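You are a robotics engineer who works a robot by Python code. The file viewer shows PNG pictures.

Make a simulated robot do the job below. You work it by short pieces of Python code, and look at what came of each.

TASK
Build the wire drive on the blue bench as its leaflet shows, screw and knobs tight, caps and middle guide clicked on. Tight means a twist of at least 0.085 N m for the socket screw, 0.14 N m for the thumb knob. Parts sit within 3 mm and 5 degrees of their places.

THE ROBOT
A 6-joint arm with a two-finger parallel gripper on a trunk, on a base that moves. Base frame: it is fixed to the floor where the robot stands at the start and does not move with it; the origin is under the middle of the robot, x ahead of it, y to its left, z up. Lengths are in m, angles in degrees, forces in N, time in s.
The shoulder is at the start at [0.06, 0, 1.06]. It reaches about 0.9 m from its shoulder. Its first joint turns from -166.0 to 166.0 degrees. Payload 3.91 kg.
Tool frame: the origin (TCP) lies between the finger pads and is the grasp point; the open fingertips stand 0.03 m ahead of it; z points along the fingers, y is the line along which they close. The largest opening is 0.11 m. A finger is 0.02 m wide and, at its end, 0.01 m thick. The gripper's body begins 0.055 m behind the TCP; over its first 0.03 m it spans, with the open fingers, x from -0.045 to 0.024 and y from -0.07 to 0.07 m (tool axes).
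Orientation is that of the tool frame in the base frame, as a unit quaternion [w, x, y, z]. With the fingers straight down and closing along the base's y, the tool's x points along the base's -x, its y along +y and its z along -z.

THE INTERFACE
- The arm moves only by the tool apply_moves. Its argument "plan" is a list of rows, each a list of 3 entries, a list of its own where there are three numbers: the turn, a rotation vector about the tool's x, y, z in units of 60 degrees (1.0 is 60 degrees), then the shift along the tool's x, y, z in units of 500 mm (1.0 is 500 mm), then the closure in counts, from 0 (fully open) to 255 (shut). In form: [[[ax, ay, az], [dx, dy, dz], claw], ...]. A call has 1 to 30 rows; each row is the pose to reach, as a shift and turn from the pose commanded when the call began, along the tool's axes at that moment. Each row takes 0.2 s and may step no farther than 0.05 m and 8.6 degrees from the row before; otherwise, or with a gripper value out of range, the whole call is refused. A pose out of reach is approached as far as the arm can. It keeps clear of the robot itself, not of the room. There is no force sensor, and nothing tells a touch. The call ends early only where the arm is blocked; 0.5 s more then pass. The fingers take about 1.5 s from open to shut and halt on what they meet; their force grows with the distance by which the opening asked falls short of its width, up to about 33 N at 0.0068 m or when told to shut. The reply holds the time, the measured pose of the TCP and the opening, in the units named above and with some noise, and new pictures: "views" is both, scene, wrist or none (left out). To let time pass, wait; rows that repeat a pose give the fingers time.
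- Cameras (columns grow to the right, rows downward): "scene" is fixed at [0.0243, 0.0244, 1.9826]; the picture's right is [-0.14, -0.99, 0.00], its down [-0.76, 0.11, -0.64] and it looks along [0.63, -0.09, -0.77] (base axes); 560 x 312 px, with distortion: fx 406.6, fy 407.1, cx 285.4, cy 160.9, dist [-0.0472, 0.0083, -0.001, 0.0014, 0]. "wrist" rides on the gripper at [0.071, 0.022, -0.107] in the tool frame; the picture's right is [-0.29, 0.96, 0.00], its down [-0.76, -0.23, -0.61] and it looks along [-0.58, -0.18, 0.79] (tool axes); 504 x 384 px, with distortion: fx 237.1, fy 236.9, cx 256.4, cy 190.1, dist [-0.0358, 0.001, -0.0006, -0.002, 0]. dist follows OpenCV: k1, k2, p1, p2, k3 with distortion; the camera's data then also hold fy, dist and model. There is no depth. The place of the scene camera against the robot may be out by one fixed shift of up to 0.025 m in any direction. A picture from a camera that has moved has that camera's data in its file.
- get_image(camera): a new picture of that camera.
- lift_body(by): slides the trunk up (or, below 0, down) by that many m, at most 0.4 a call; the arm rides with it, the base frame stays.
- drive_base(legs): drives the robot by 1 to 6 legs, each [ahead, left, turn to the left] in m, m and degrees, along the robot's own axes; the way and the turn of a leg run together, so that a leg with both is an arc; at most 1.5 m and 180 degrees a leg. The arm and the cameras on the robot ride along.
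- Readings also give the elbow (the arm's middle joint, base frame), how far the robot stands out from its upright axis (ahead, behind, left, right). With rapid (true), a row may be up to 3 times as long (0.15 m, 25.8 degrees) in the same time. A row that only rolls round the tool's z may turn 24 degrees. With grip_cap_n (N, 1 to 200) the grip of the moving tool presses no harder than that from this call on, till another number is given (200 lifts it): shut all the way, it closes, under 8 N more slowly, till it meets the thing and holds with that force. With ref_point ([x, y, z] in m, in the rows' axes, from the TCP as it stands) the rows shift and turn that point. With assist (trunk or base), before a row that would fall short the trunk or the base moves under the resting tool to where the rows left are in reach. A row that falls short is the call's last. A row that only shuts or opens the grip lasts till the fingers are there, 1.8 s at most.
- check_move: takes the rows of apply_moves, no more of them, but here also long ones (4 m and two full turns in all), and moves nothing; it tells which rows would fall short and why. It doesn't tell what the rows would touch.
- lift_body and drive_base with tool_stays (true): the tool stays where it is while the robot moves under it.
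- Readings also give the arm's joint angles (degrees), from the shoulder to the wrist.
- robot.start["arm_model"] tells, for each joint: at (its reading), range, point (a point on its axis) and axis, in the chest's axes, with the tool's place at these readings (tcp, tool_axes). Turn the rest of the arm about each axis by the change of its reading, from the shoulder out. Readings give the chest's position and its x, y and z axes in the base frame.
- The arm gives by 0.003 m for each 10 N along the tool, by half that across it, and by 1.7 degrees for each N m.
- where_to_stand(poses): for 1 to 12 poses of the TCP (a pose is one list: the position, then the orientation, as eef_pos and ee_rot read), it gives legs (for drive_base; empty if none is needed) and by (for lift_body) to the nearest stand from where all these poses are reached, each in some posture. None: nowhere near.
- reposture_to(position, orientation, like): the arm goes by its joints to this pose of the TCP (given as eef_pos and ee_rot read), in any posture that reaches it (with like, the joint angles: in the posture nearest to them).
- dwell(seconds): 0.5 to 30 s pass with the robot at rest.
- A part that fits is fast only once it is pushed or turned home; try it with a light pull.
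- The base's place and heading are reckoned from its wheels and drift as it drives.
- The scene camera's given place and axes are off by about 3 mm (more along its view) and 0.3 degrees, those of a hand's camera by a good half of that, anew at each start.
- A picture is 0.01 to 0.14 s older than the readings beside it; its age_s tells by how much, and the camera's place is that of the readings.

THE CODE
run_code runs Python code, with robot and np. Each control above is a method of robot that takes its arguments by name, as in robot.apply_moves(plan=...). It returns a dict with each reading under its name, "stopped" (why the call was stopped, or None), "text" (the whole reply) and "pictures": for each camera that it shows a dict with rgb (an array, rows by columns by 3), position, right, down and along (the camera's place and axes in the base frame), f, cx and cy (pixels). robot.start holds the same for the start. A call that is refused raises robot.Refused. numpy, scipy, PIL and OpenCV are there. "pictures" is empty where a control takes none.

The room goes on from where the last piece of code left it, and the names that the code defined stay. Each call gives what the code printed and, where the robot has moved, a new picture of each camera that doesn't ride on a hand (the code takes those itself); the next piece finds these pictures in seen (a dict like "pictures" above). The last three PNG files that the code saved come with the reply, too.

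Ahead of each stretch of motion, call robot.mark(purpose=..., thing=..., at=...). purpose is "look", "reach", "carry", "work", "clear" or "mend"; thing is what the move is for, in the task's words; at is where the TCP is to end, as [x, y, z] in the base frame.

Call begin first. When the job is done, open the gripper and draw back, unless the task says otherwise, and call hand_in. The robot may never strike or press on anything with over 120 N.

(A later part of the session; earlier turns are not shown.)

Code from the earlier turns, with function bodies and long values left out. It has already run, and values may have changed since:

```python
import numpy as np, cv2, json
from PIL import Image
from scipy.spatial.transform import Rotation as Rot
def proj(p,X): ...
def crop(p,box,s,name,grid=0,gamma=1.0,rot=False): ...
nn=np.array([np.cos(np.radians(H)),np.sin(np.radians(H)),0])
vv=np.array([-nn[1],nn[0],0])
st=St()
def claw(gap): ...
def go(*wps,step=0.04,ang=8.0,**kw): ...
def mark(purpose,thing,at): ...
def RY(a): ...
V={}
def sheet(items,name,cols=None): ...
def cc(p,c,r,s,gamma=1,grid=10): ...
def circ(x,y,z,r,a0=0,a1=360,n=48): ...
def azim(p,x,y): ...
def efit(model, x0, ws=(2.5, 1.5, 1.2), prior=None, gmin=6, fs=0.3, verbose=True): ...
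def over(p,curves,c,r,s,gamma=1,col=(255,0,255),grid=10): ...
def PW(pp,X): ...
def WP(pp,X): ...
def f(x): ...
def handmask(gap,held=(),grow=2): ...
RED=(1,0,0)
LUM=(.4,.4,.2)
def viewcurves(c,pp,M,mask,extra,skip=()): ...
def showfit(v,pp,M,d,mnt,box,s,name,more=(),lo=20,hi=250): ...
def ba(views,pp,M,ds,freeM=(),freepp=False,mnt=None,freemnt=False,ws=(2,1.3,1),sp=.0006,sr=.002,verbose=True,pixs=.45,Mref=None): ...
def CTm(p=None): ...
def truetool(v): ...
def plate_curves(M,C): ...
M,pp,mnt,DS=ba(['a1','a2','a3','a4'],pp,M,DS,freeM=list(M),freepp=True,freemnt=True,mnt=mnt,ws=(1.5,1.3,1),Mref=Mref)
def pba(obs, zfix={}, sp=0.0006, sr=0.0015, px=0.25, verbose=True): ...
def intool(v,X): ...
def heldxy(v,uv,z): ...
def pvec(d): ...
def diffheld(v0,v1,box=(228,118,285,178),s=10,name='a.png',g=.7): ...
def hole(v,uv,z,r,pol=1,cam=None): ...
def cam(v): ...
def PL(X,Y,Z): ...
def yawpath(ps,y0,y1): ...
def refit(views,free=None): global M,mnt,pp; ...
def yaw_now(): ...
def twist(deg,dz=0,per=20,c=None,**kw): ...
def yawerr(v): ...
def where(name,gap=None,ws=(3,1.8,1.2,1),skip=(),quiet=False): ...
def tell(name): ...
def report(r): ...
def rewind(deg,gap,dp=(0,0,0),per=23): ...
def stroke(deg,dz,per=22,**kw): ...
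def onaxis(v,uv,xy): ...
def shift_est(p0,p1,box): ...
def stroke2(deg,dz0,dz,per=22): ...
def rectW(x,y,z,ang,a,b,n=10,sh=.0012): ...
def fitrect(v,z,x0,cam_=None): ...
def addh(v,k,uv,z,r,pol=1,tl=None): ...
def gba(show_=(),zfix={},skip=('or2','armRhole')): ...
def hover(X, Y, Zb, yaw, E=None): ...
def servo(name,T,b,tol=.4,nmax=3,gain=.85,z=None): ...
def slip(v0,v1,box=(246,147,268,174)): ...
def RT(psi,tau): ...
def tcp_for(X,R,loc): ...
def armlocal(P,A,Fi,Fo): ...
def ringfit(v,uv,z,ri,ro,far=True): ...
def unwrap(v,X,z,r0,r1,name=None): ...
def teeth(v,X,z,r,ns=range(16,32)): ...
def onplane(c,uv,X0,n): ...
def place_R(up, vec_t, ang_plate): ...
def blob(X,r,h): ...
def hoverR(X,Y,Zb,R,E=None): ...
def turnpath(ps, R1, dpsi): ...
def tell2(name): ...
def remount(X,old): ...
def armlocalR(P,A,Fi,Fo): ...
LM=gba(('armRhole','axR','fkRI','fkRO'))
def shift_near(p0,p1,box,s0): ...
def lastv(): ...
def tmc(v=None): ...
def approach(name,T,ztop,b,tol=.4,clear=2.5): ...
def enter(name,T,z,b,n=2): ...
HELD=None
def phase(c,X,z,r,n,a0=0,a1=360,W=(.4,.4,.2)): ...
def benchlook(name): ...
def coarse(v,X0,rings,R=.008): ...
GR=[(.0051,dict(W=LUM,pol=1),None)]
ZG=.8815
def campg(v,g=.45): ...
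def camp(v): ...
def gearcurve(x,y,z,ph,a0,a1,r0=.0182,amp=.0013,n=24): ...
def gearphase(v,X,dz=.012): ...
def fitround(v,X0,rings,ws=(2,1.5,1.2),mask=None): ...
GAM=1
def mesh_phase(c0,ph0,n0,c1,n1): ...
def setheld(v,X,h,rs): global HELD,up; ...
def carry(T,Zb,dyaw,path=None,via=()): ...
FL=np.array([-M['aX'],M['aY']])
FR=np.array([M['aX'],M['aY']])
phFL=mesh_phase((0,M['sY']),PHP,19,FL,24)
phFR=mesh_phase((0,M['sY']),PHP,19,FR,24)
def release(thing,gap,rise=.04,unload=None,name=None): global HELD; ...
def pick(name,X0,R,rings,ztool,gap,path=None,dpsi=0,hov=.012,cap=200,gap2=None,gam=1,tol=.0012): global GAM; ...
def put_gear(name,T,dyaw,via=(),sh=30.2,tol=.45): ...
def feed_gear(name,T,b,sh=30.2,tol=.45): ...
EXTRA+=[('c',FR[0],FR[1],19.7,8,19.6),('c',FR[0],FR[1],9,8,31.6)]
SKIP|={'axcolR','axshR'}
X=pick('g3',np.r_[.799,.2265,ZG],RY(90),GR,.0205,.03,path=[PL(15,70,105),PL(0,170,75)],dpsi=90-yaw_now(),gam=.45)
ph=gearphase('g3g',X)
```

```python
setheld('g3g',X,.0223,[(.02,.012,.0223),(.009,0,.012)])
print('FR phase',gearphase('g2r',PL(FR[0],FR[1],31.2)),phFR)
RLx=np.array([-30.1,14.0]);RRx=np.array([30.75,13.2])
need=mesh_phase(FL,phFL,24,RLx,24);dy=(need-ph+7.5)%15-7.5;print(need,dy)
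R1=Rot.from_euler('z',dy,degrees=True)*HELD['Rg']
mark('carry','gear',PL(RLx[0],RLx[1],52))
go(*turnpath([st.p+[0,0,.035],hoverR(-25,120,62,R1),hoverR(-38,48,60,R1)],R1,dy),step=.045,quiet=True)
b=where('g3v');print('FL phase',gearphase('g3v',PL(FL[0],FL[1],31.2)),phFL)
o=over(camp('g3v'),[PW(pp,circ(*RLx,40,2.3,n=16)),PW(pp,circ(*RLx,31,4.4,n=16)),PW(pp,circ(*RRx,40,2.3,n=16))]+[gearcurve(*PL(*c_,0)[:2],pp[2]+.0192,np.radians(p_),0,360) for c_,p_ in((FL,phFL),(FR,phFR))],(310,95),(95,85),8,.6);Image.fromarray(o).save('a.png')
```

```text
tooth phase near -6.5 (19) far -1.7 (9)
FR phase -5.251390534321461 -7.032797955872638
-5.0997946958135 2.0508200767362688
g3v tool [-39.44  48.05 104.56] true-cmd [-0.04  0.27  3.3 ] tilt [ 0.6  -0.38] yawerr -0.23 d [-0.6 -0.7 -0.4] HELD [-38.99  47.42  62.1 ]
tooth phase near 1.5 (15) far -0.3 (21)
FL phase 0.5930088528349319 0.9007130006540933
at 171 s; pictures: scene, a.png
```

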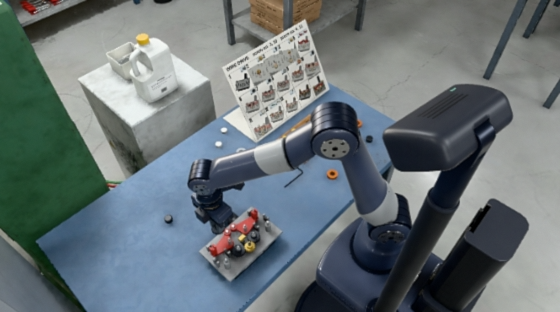

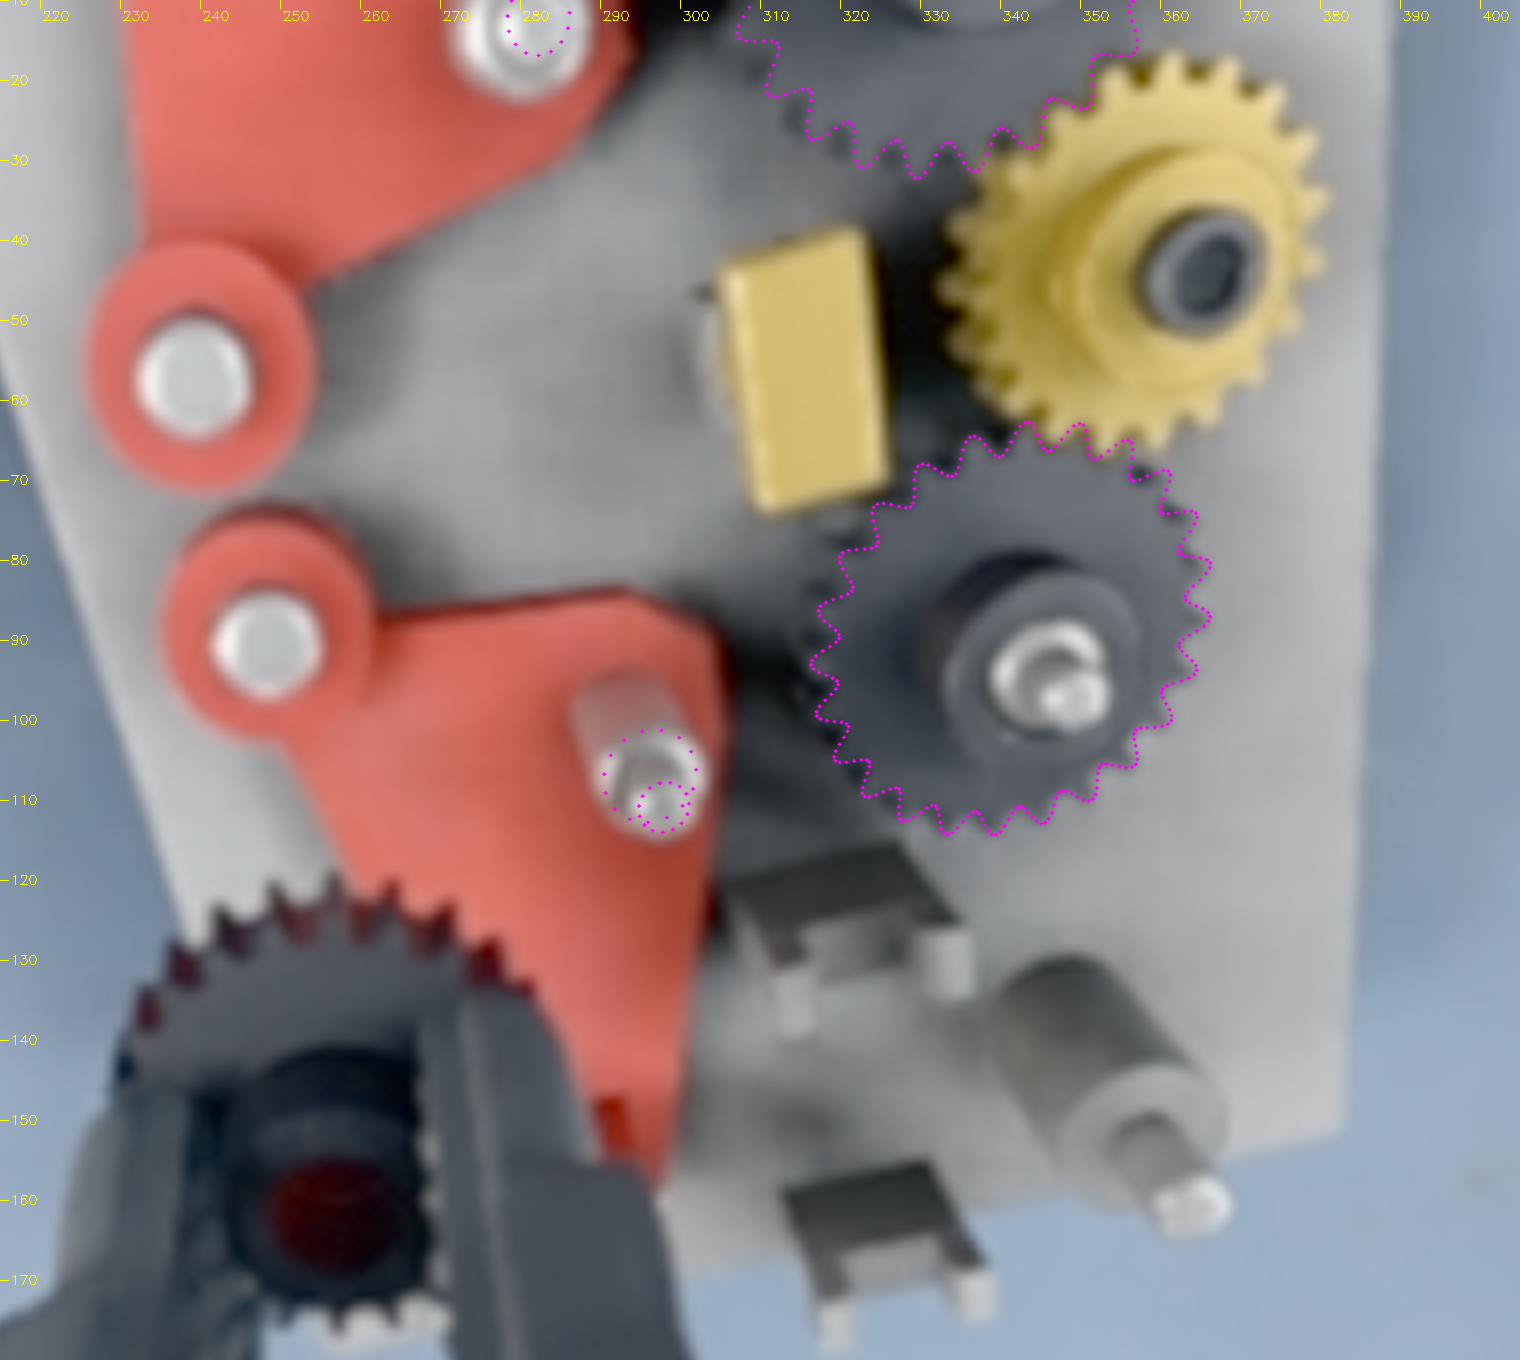

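```python
RLx=np.array([-30.2,14.05])
go(dict(p=hoverR(*RLx,47,R1,E=np.array([.8,.5,1.8])),step=.02),quiet=True);b=where('g3a')
b=feed_gear('g3',RLx,b,sh=30.5)
Image.fromarray(cc(V[lastv()],(270,140),60,7,.55)).save('a.png')
```

```text
g3a tool [-30.5   14.52  90.48] true-cmd [0.71 0.59 2.81] tilt [ 0.48 -0.23] yawerr -0.24 d [ 0.  -0.6  0.2] HELD [-30.14  14.    48.02]
g3b tool [-30.05  14.37  76.49] true-cmd [1.42 0.39 1.7 ] tilt [ 0.46 -0.23] yawerr -0.19 d [ 0.  -0.  -0.1] HELD [-29.7   13.85  34.03]
g3b_0 tool [-29.66  14.47  76.83] true-cmd [2.18 0.33 2.2 ] tilt [ 0.48 -0.27] yawerr -0.22 d [ 0.2 -0.1  0.2] HELD [-29.3   13.92  34.37]
g3b_1 tool [-30.32  14.02  75.94] true-cmd [ 2.19 -0.22  1.71] tilt [ 0.51 -0.31] yawerr -0.22 d [ 0.6 -0.5 -0.5] HELD [-29.94  13.43  33.48]
g3b_2 tool [-30.89  14.97  76.05] true-cmd [1.81 0.28 1.59] tilt [ 0.48 -0.21] yawerr -0.20 d [-0.   0.6 -1. ] HELD [-30.54  14.46  33.59]
g3c tool [-30.96  14.91  68.37] true-cmd [1.54 0.46 1.51] tilt [ 0.51 -0.32] yawerr -0.24 d [-0.3  0.5  0.1] HELD [-30.58  14.32  25.92]
   z lag -0.09
g3e tool [-30.74  14.87  58.35] true-cmd [1.53 0.59 1.9 ] tilt [ 0.48 -0.35] yawerr -0.23 d [-0.9  0.6 -0.5] HELD [-30.38  14.26  15.89]
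   z lag 0.39
g3f tool [-30.95  14.83  50.98] true-cmd [1.21 0.67 2.61] tilt [ 0.46 -0.27] yawerr -0.25 d [ 0.6 -1.1 -0.2] HELD [-30.61  14.28   8.52]
   z lag 0.72
at 177 s; pictures: scene, a.png
```

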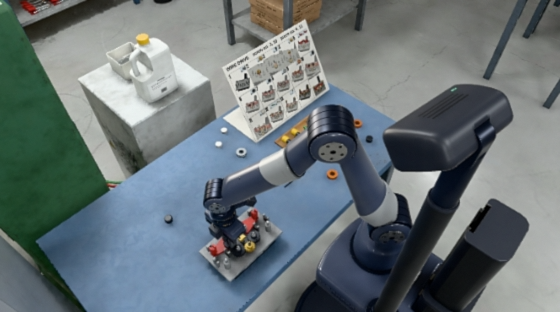

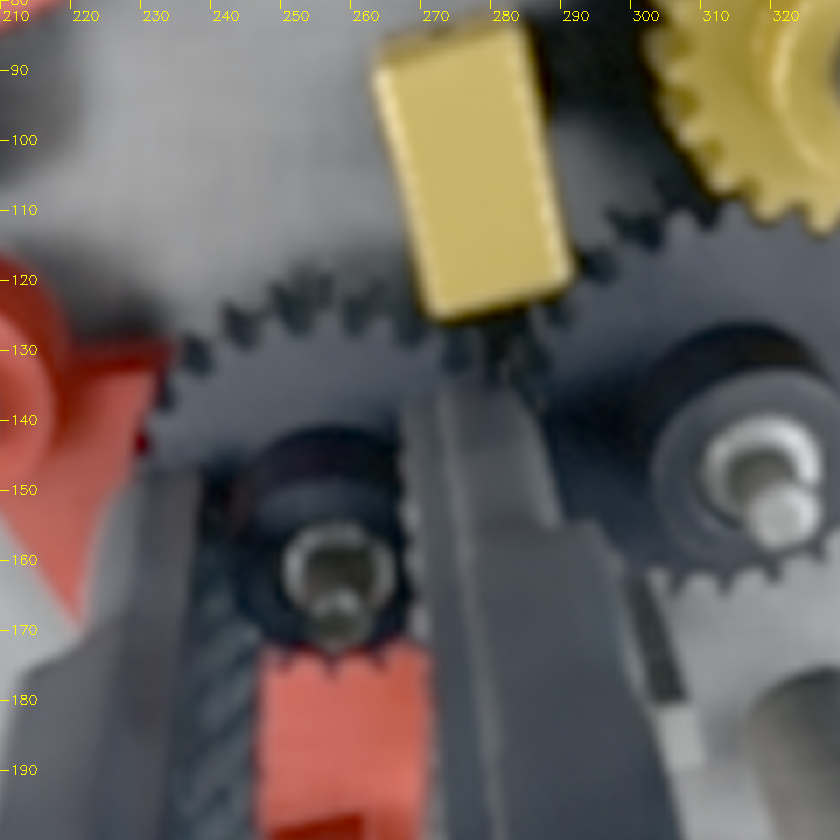

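```python
RLx=np.array([-30.4,14.2])
EXTRA+=[('c',RLx[0],RLx[1],19.7,8,19.6),('c',RLx[0],RLx[1],9,8,31.6)]
release('gear',.024,rise=.05,name='g3r')
mark('reach','gear',np.r_[LM['gear4'][:2],.902])
X=pick('g4',np.r_[LM['gear4'][:2],ZG],RY(90),GR,.0205,.03,path=[PL(100,10,112),np.r_[LM['gear4'][:2],.975]+.1*vv],dpsi=90-yaw_now(),gam=.45)
ph=gearphase('g4g',X);print(ph)
Image.fromarray(over(camp('g3r'),[PW(pp,circ(*RRx,40,2.3,n=16)),PW(pp,circ(*RRx,31,4.4,n=16)),PW(pp,circ(*RLx,40,2.3,n=16))]+[gearcurve(*PL(*c_,0)[:2],pp[2]+.0192,np.radians(p_),0,360) for c_,p_ in((FL,phFL),(FR,phFR),(RLx,need))],(270,85),(85,85),7,.6)).save('b.png')
```

```text
g3r tool [-29.92  12.84 101.82] true-cmd [ 2.24 -1.32  2.25] tilt [ 0.4  -0.21] yawerr -0.19 d [0.4 0.3 1.1]
hover: part [ 1.0096 -0.5067  0.8815] moved [-1. -0.  0.] r [4.99] err [3.9 0.4 0.9]
down: in tool [-0.27  1.62 20.15] r [5.03]
  t 184.6 gap 0.0175 q7 -151.2 eef-cmd [3.  1.2 0. ] 
grip: in tool [-0.12  0.32 20.39] r [5.18]
tooth phase near -4.6 (12) far -3.7 (23)
-4.114075534427751
at 185 s; pictures: scene, a.png, b.png
```

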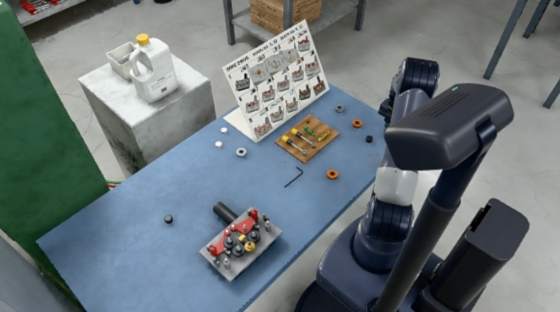

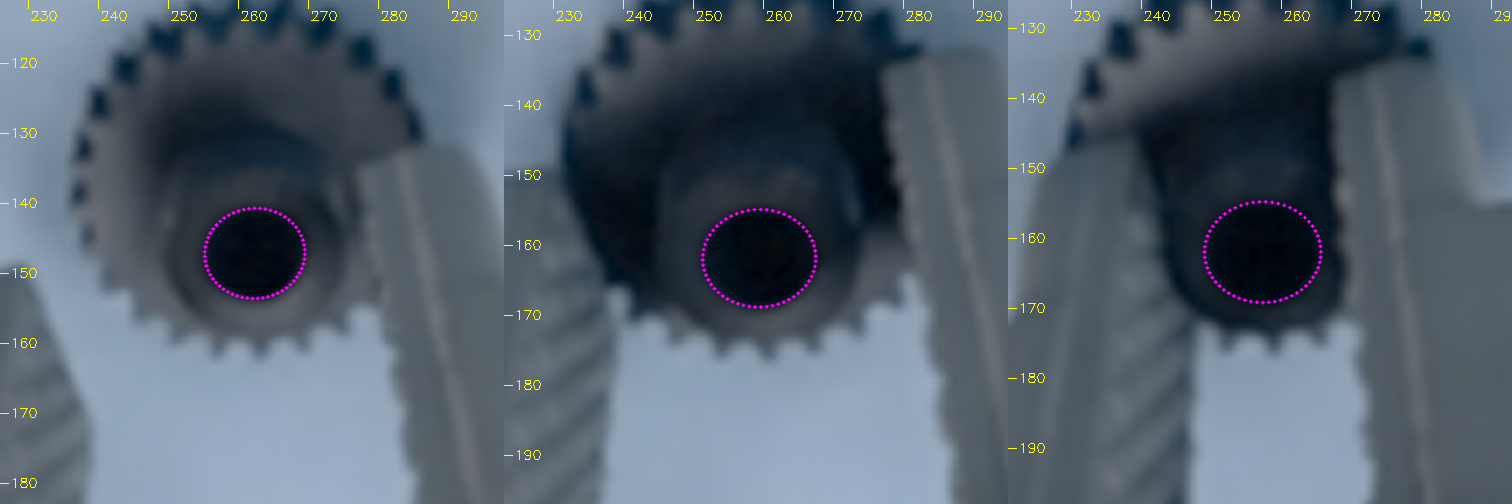

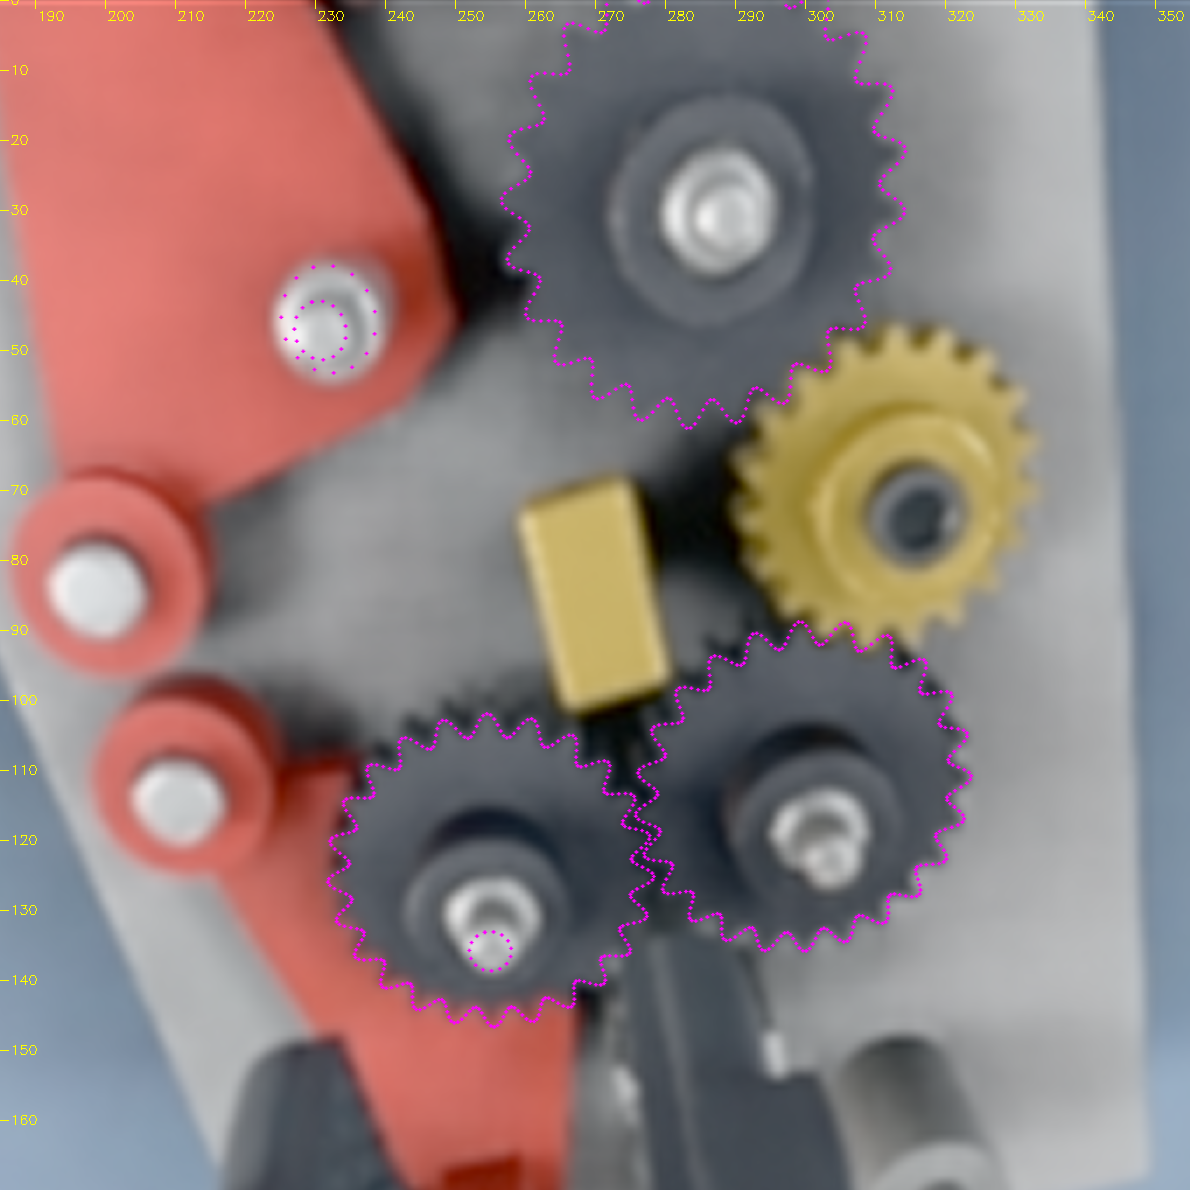

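```python
RRx=np.array([30.65,13.1])
setheld('g4g',X,.0223,[(.02,.012,.0223),(.009,0,.012)])
needR=mesh_phase(FR,phFR,24,RRx,24);dy=(needR-ph+7.5)%15-7.5;print(needR,dy)
b=put_gear('g4',RRx,dy,via=[st.p+[0,0,.075]+.09*vv],sh=30.5,tol=.6)
Image.fromarray(cc(V[lastv()],(270,150),60,7,.55)).save('a.png')
```

```text
0.14783914034887857 4.26191467477663
g4a tool [30.03 16.25 92.05] true-cmd [0.54 3.45 2.57] tilt [ 0.03 -0.19] yawerr 0.12 d [ 0.1  0.2 -1.2] HELD [29.9  15.75 49.37]
g4b tool [31.55 14.25 76.9 ] true-cmd [1.57 2.96 1.74] tilt [-0.06 -0.18] yawerr 0.12 d [-0.  -0.8  0.2] HELD [31.36 13.76 34.22]
g4b_0 tool [31.48 14.08 76.77] true-cmd [2.03 3.29 1.89] tilt [-0.06 -0.17] yawerr 0.14 d [-0.1 -0.8  0.1] HELD [31.28 13.6  34.08]
g4b_1 tool [30.48 13.09 75.91] true-cmd [1.5  2.67 1.23] tilt [-0.01 -0.17] yawerr 0.14 d [-1.1 -1.1 -0. ] HELD [30.32 12.6  33.22]
g4c tool [29.98 12.93 69.32] true-cmd [0.81 2.22 1.86] tilt [-0.01 -0.08] yawerr 0.12 d [ 0.1 -0.9  0.8] HELD [29.82 12.52 26.63]
   z lag 0.64
g4e tool [30.44 13.15 61.71] true-cmd [0.77 2.08 5.39] tilt [-0.13 -0.11] yawerr 0.13 d [ 0.6 -1.3 -0.4] HELD [30.19 12.71 19.02]
   z lag 3.52
at 193 s; pictures: scene, a.png
```

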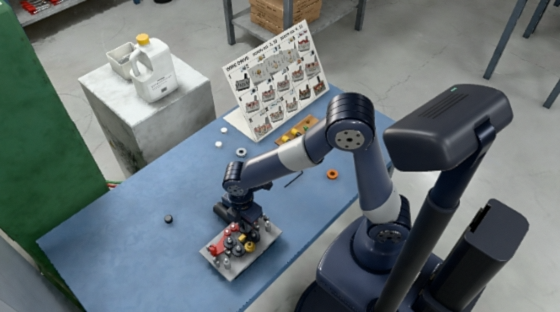

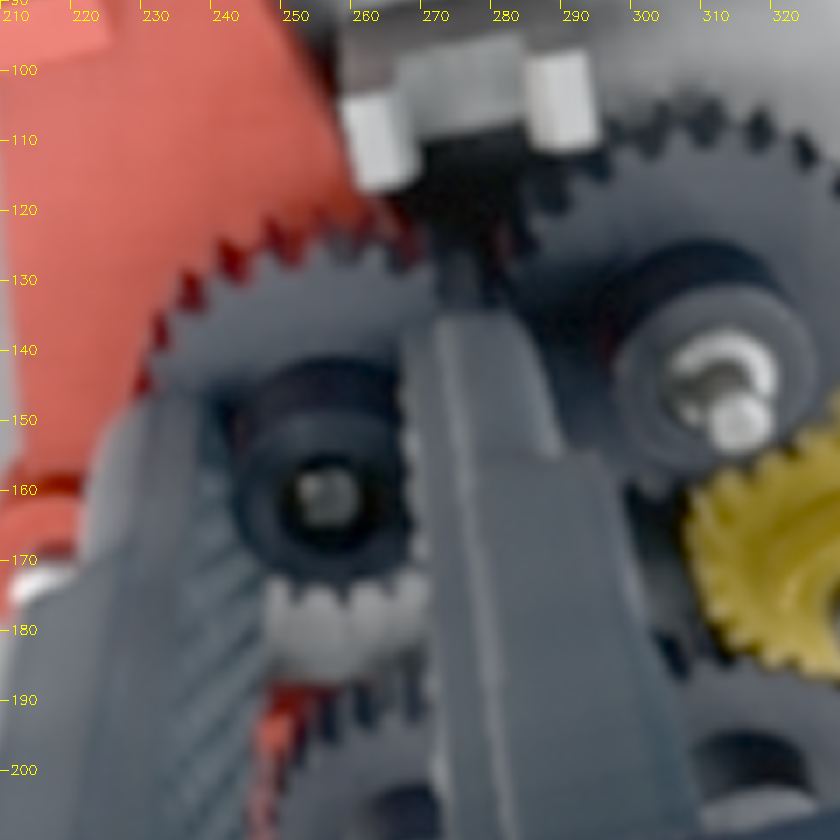

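```python
mark('mend','gear',PL(31.2,13.6,52))
go(dict(p=st.p+pvec([.3,.3,4.2])),dict(p=st.p+pvec([1.1,1.0,4.2])),quiet=True);b=where('g4m')
print(gearphase('g4m',PL(*FR,31.2)),phFR)
T=np.array([31.2,13.6])
b=enter('g4n',T,16.5,b)
```

```text
g4m tool [31.33 13.63 62.61] true-cmd [0.56 1.56 2.09] tilt [-0.12 -0.06] yawerr 0.13 d [ 0.5  0.1 -0.5] HELD [31.08 13.22 19.92]
tooth phase near -6.2 (23) far 6.8 (17)
-7.061448101667224 -7.032797955872638
g4n tool [31.18 13.69 59.55] true-cmd [0.34 1.4  2.45] tilt [-0.05 -0.13] yawerr 0.07 d [ 0.2  0.7 -1. ] HELD [30.99 13.24 16.87]
   z lag 0.37
at 194 s; pictures: scene
```

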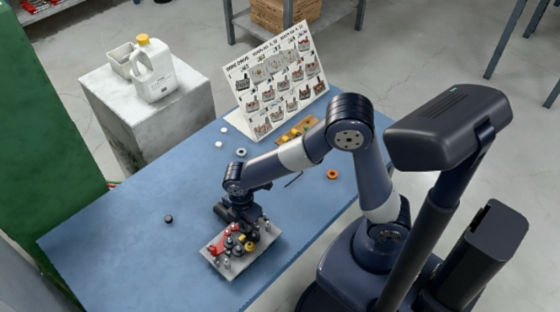

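```python
mark('carry','gear',PL(31.2,13.6,52))
b=enter('g4o',T,7.6,b,n=3);assert b[2]<10
RRx=np.array([31.0,13.4]);EXTRA+=[('c',RRx[0],RRx[1],19.7,8,19.6),('c',RRx[0],RRx[1],9,8,31.6)]
release('gear',.024,rise=.05,name='g4r')
crop(V['g4r'],(170,70,370,230),6,'b.png',10,.6)
ZR=.8712
RR=[(.0092,dict(W=RED,pol=1),None),(.0183,dict(W=RED,pol=0),None)]
mark('reach','grey feed roll',np.r_[LM['roll1'][:2],.896])
X=pick('f1',np.r_[LM['roll1'][:2],ZR],RY(55),RR,.0245,.05,path=[PL(90,110,105)],dpsi=55-yaw_now())
```

```text
g4o tool [31.65 13.73 51.77] true-cmd [0.68 1.22 3.93] tilt [-0.13  0.01] yawerr 0.09 d [-0.6 -0.   0.4] HELD [31.4  13.39  9.08]
   z lag 1.48
g4r tool [ 33.62  13.37 101.69] true-cmd [2.66 0.86 1.33] tilt [-0.04  0.06] yawerr 0.11 d [ 0.7  0.4 -0.3]
hover: part [1.0005 0.0529 0.8712] moved [0.3 0.5 0. ] r [ 9.27 18.48] err [ 3.5 -0.1  2.7]
down: in tool [ 0.15  0.83 24.09] r [ 9.3  18.43]
  t 201.2 gap 0.0351 q7 -54.7 eef-cmd [ 1.  -0.1  0. ] 
grip: in tool [ 0.57  0.32 23.85] r [ 9.29 18.37]
at 201 s; pictures: scene, b.png, a.png
```

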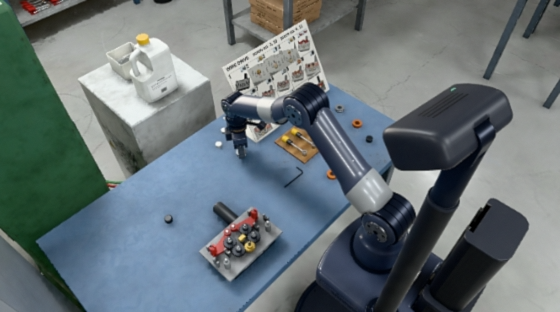

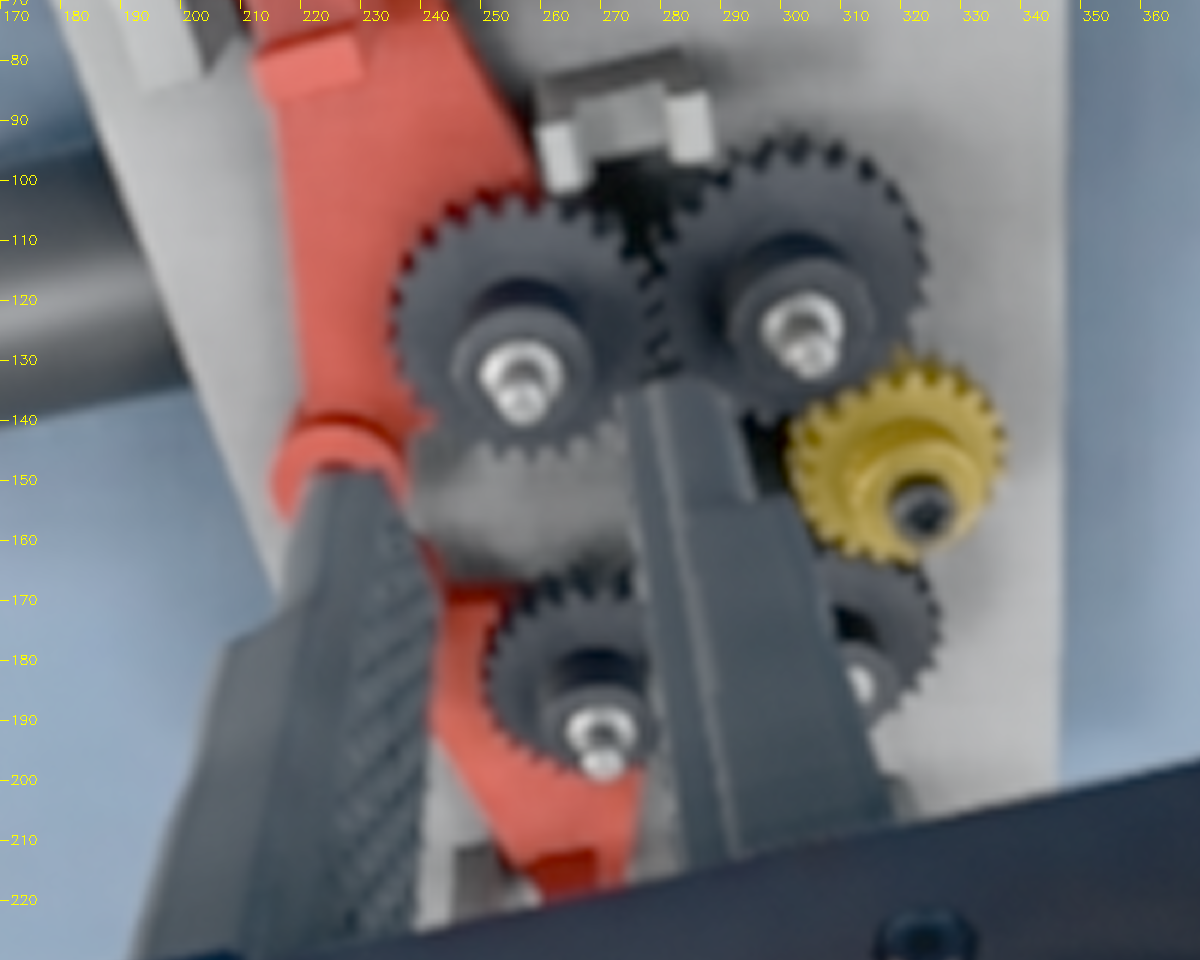

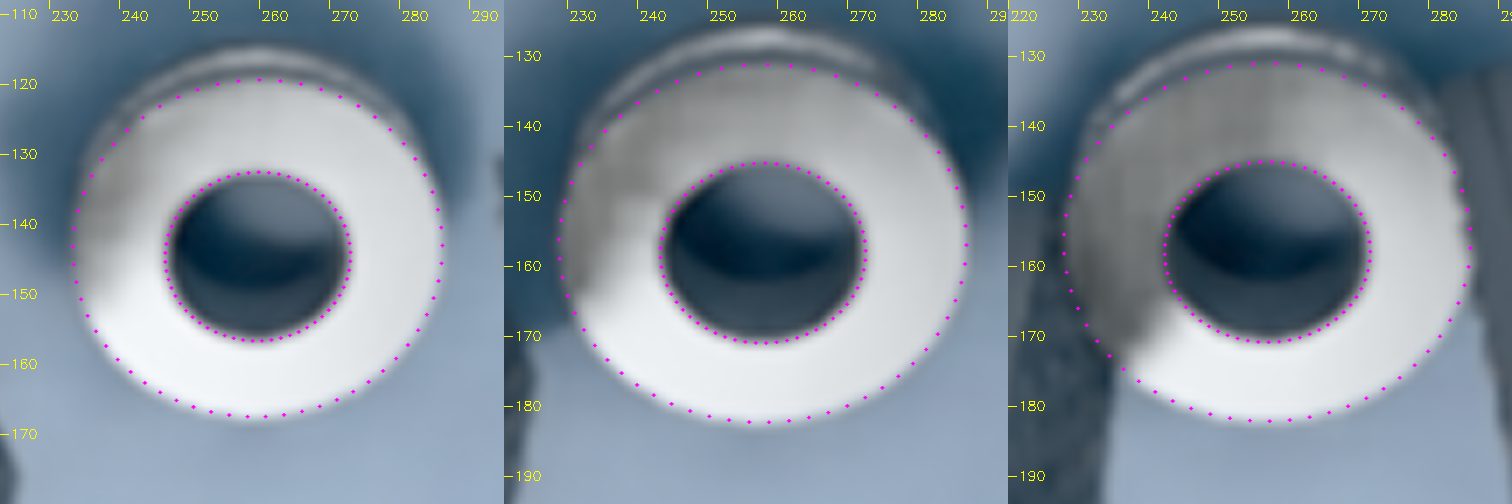

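```python
c=camp('f1g');az=azim(c,*X[:2])
x=efit(lambda x:[(c,circ(X[0],X[1],x[0],.0093,az+135,az+225,20))],[X[2]-.012],ws=(2,1.2),gmin=2);print('roll height',X[2]-x[0])
def hubfit(v,xy,Z=31.3,r=8.9):
    c=campg(v,.6);A=PL(xy[0],xy[1],Z);az=azim(c,*A[:2]);m=lambda x:[(c,circ(x[0],x[1],A[2],x[2],0,354,60),dict(W=LUM,pol=1))]
    x=efit(m,[A[0],A[1],r*1e-3],ws=(1.5,1.2,1),gmin=2,verbose=False);print(v,np.round(WP(pp,np.r_[x[:2],A[2]]),2),round(x[2]*1e3,2))
    return over(cam(v),[m(x)[0][1][::2]],proj(c,A),20,7,.5,grid=0)
sheet([hubfit('g3r',FL),hubfit('g3v',FL),hubfit('g3r',FR),hubfit('g4r',FR),hubfit('g2r',FR),hubfit('g3r',RLx),hubfit('g4r',RRx),hubfit('g4r',RLx)],'a.png',4)
```

```text
rms 0.092 n 19
roll height 0.010902728866235445
g3r [-30.08 -23.31  31.3 ] 9.31
g3v [-30.04 -23.02  31.3 ] 9.1
g3r [ 29.85 -23.19  31.3 ] 9.15
g4r [ 29.9  -23.37  31.3 ] 9.42
g2r [ 29.66 -23.18  31.3 ] 9.54
g3r [-30.14  14.38  31.3 ] 9.32
g4r [31.55 13.49 31.3 ] 9.32
g4r [-30.24  14.66  31.3 ] 9.44
at 201 s; pictures: a.png
```

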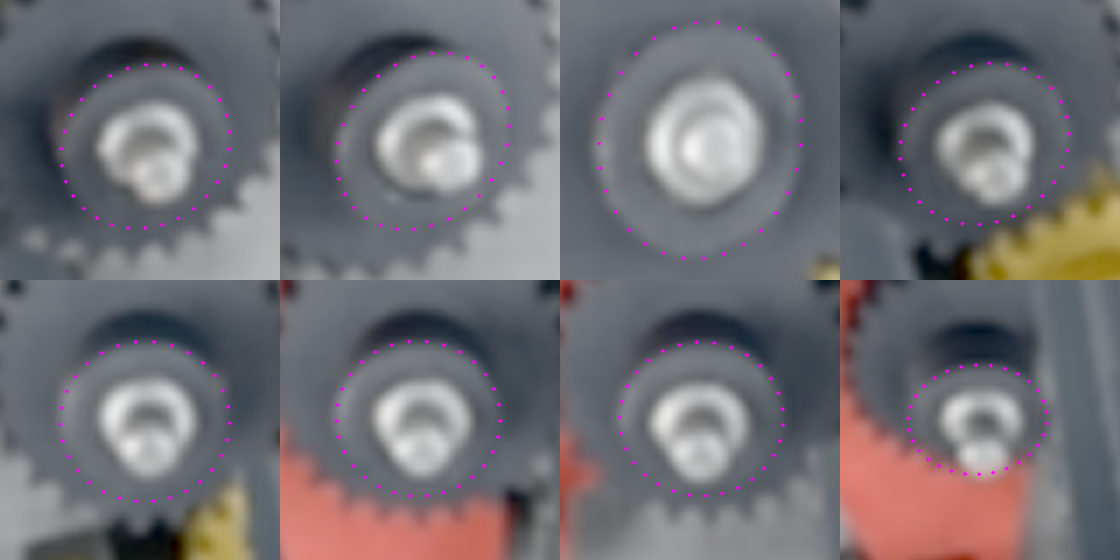

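```python
setheld('f1g',X,.012,[(.0186,0,.012)])
T=np.array([-30.05,-23.25])
mark('carry','grey feed roll',PL(T[0],T[1],61))
carry(T,50,0);b=where('f1a')
b=approach('f1b',T,31.5,b,tol=.35)
v=lastv();t,Rt=truetool(v);B=t+Rt.apply(HELD['top'])
Image.fromarray(over(camp(v),[PW(pp,circ(*T,31.3,9.05,n=36)),circ(*B,.0094,n=72)],(257,152),36,13,.7)).save('a.png')
showfit(v,pp,M,DS[v],mnt,(60,0,460,240),3.5,'b.png');
```

```text
f1a tool [-29.08 -20.77  85.96] true-cmd [2.45 2.34 1.31] tilt [-0.03 -0.31] yawerr -0.13 d [-0.5 -0.5  0.1] HELD [-28.83 -21.48  50.11]
f1b tool [-29.94 -23.35  69.88] true-cmd [2.32 0.83 1.3 ] tilt [ 0.   -0.34] yawerr -0.14 d [ 0.5  0.2 -0.5] HELD [-29.65 -24.09  34.03]
f1b_0 tool [-29.96 -22.35  69.89] true-cmd [2.59 1.21 1.82] tilt [-0.05 -0.32] yawerr -0.12 d [0.2 0.4 0.3] HELD [-29.71 -23.06  34.04]
f1b_1 tool [-30.13 -22.75  69.1 ] true-cmd [2.68 0.95 1.56] tilt [-0.01 -0.34] yawerr -0.14 d [ 0.2 -0.5  0.4] HELD [-29.86 -23.47  33.25]
at 207 s; pictures: scene, a.png, b.png
```

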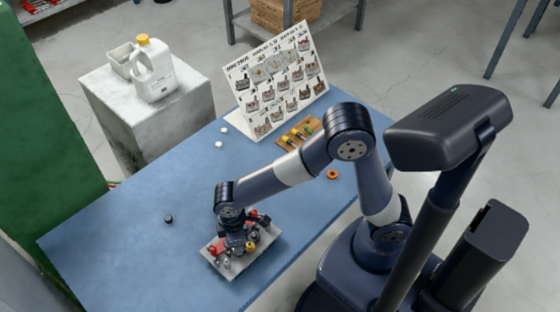

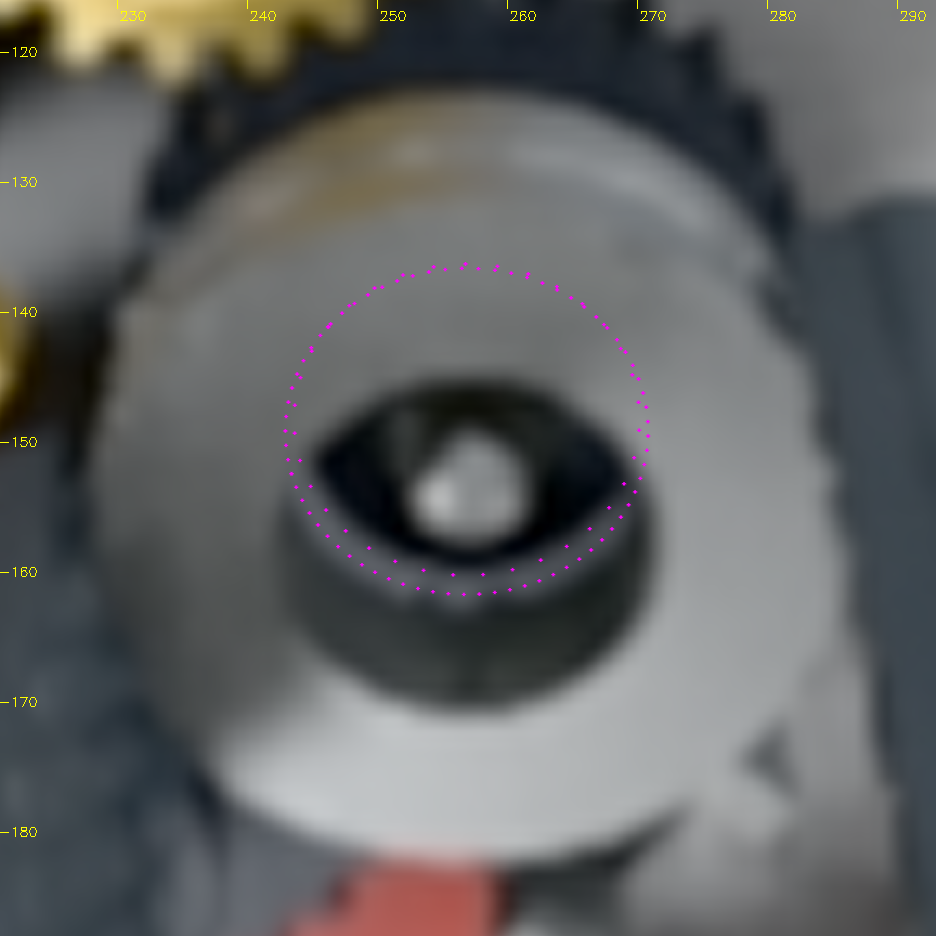

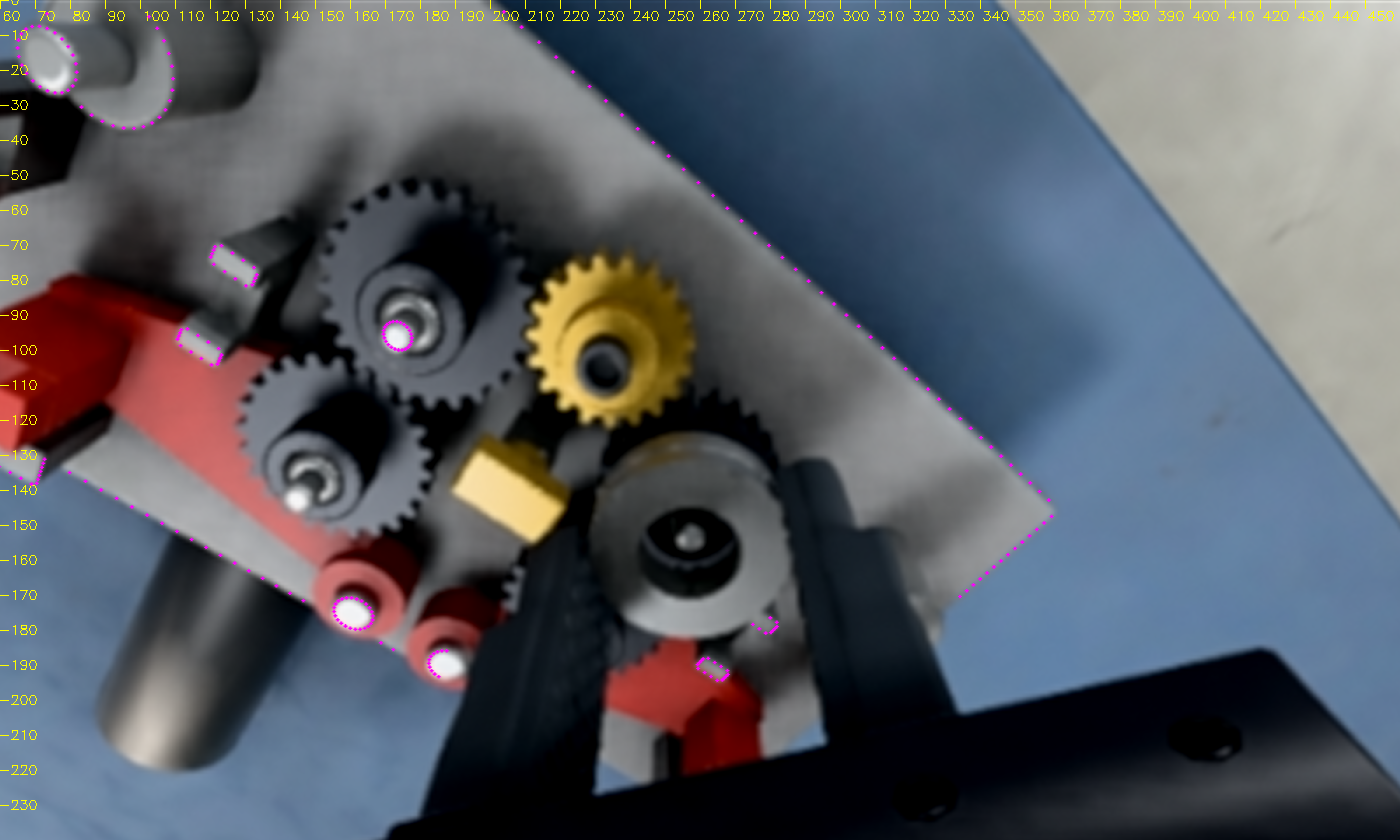

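```python
b=enter('f1c',T,28.3,b)
Image.fromarray(cc(V[lastv()],(257,152),36,10,.7)).save('a.png')
```

```text
f1c tool [-30.83 -23.14  64.63] true-cmd [2.09 0.42 2.04] tilt [ 0.03 -0.35] yawerr -0.12 d [-0.3 -0.8  0.1] HELD [-30.54 -23.87  28.79]
   z lag 0.49
at 208 s; pictures: scene, a.png
```

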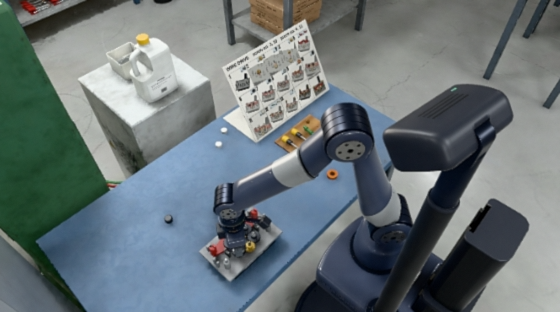

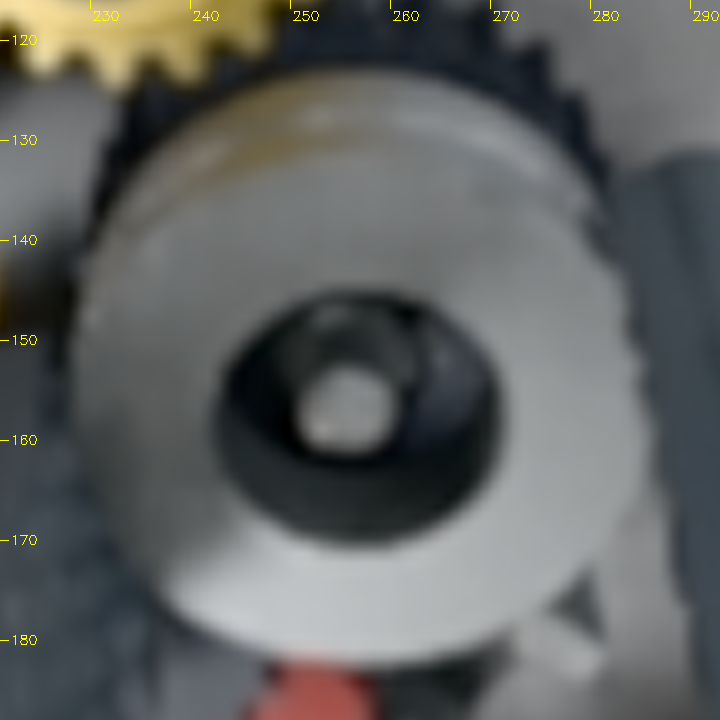

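```python
b=enter('f1e',T,25.2,b)
assert b[2]<26.5
release('grey feed roll',.0415,rise=.045,unload=0,name='f1r')
def rollz(v,xy,Z0=31.3,ro=.0183):
    c=camp(v);A=PL(xy[0],xy[1],Z0);mk=handmask(V[v]['read']['finger_gap'],grow=1);mf=lambda uv:mk[np.clip(np.round(uv[:,1]).astype(int),0,383),np.clip(np.round(uv[:,0]).astype(int),0,503)]==0
    m=lambda x:[(c,circ(x[0],x[1],A[2],x[2],0,354,60),dict(W=RED,pol=-1,mask=mf)),(c,circ(x[0],x[1],A[2],x[3],0,354,80),dict(W=RED,pol=1,mask=mf,wt=.5))]
    x=efit(m,[A[0],A[1],.0093,ro],ws=(3,2,1.2),gmin=4,verbose=False);u=proj(c,np.r_[x[:2],A[2]]);print(v,'at Z0',np.round(WP(pp,np.r_[x[:2],A[2]]),2),np.round(x[2:]*1e3,2),'on axis',np.round(onaxis(v,u,xy),2))
    return over(c,[it[1][::2] for it in m(x)],u,55,8,.7)
Image.fromarray(rollz('f1r',T)).save('a.png')
```

```text
f1e tool [-31.06 -22.37  61.7 ] true-cmd [1.58 0.82 2.69] tilt [ 0.03 -0.35] yawerr -0.13 d [-1.2 -0.5 -0.4] HELD [-30.75 -23.1   25.85]
   z lag 0.65
f1r tool [-31.86 -21.76 105.19] true-cmd [0.78 1.43 1.18] tilt [-0.06 -0.38] yawerr -0.05 d [-0.5 -1.1  1.1]
f1r at Z0 [-30.15 -23.23  31.3 ] [ 9.38 18.48] on axis [-30.1  -23.29  31.51]
at 210 s; pictures: scene, a.png
```

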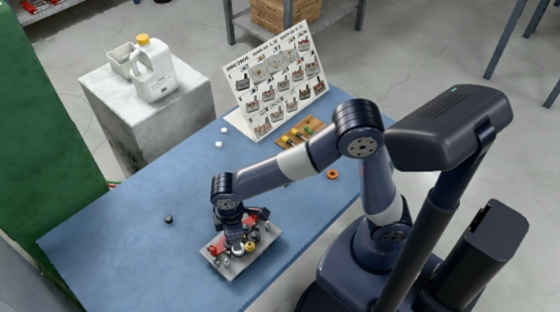

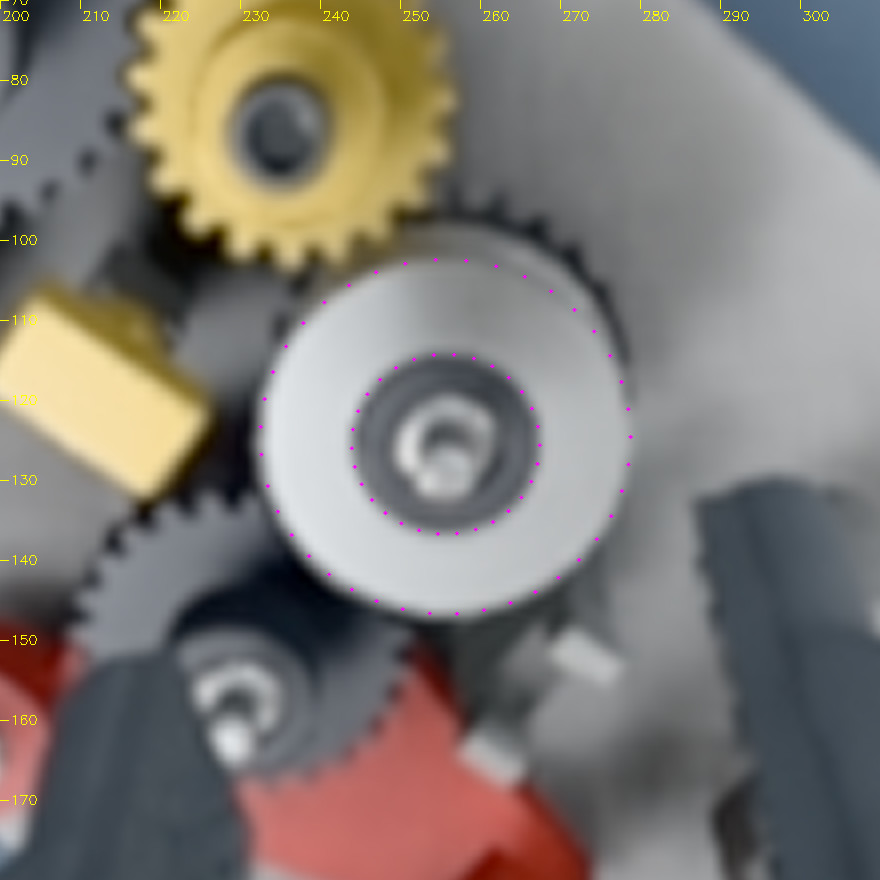

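```python
EXTRA+=[('c',FL[0],FL[1],18.4,19,31.5)]
def put_roll(name,X,T,dyaw,thing,via=(),tipz=31.0,tol=.4):
    setheld(name+'g',X,.012,[(.0186,0,.012)]);T=np.array(T,float)
    mark('carry',thing,PL(T[0],T[1],tipz+30))
    carry(T,50,dyaw,via=via);b=where(name+'a')
    return feed_roll(name,T,b,tipz,tol)
def feed_roll(name,T,b,tipz=31.0,tol=.4):
    b=approach(name+'b',T,31.5,b,tol=tol)
    if np.linalg.norm(b[:2]-T)>.6: return b
    b=enter(name+'c',T,28.3,b)
    if b[2]>29.8: return b
    tz=WP(pp,truetool(lastv())[0])[2]
    return enter(name+'e',T,b[2]-(tz-30-tipz),b)
mark('reach','grey feed roll',np.r_[LM['roll2'][:2],.896])
X=pick('f2',np.r_[LM['roll2'][:2],ZR],RY(115),RR,.0245,.05,path=[PL(110,20,118),np.r_[LM['roll2'][:2],.975]+.1*vv-.03*nn],dpsi=115-yaw_now())
```

```text
hover: part [ 1.1773 -0.3528  0.8712] moved [-0.4  0.3  0. ] r [ 9.26 18.4 ] err [ 3.  -0.4  0.4]
down: in tool [ 0.76  0.6  24.34] r [ 9.33 18.47]
  t 216.2 gap 0.0354 q7 -156.7 eef-cmd [-0.7  0.6 -1. ] 
grip: in tool [ 0.98  0.22 24.35] r [ 9.33 18.39]
at 216 s; pictures: scene, a.png
```

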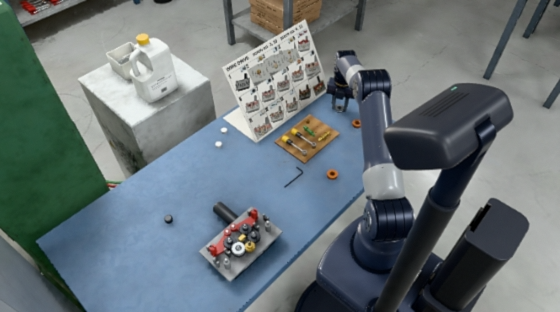

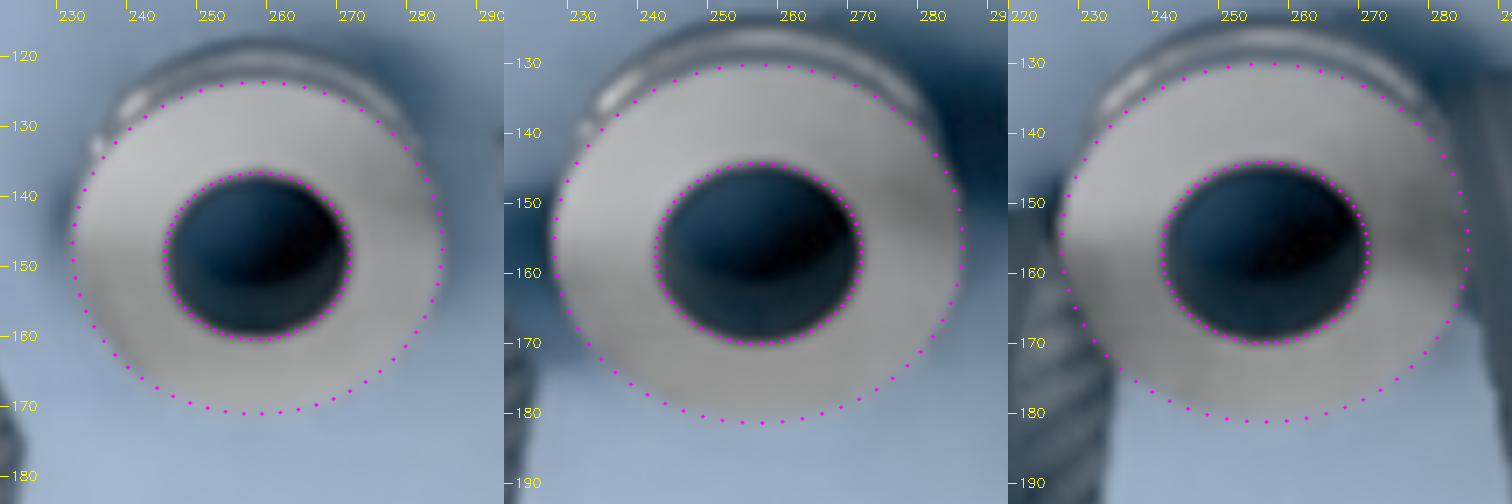

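```python
import inspect
print(st.p, st.c, yaw_now(), X)
```

```text
[ 1.1757 -0.3524  0.8949] 255 115.0 [ 1.1769 -0.3518  0.8712]
at 216 s; pictures: none, as the robot has not moved
```

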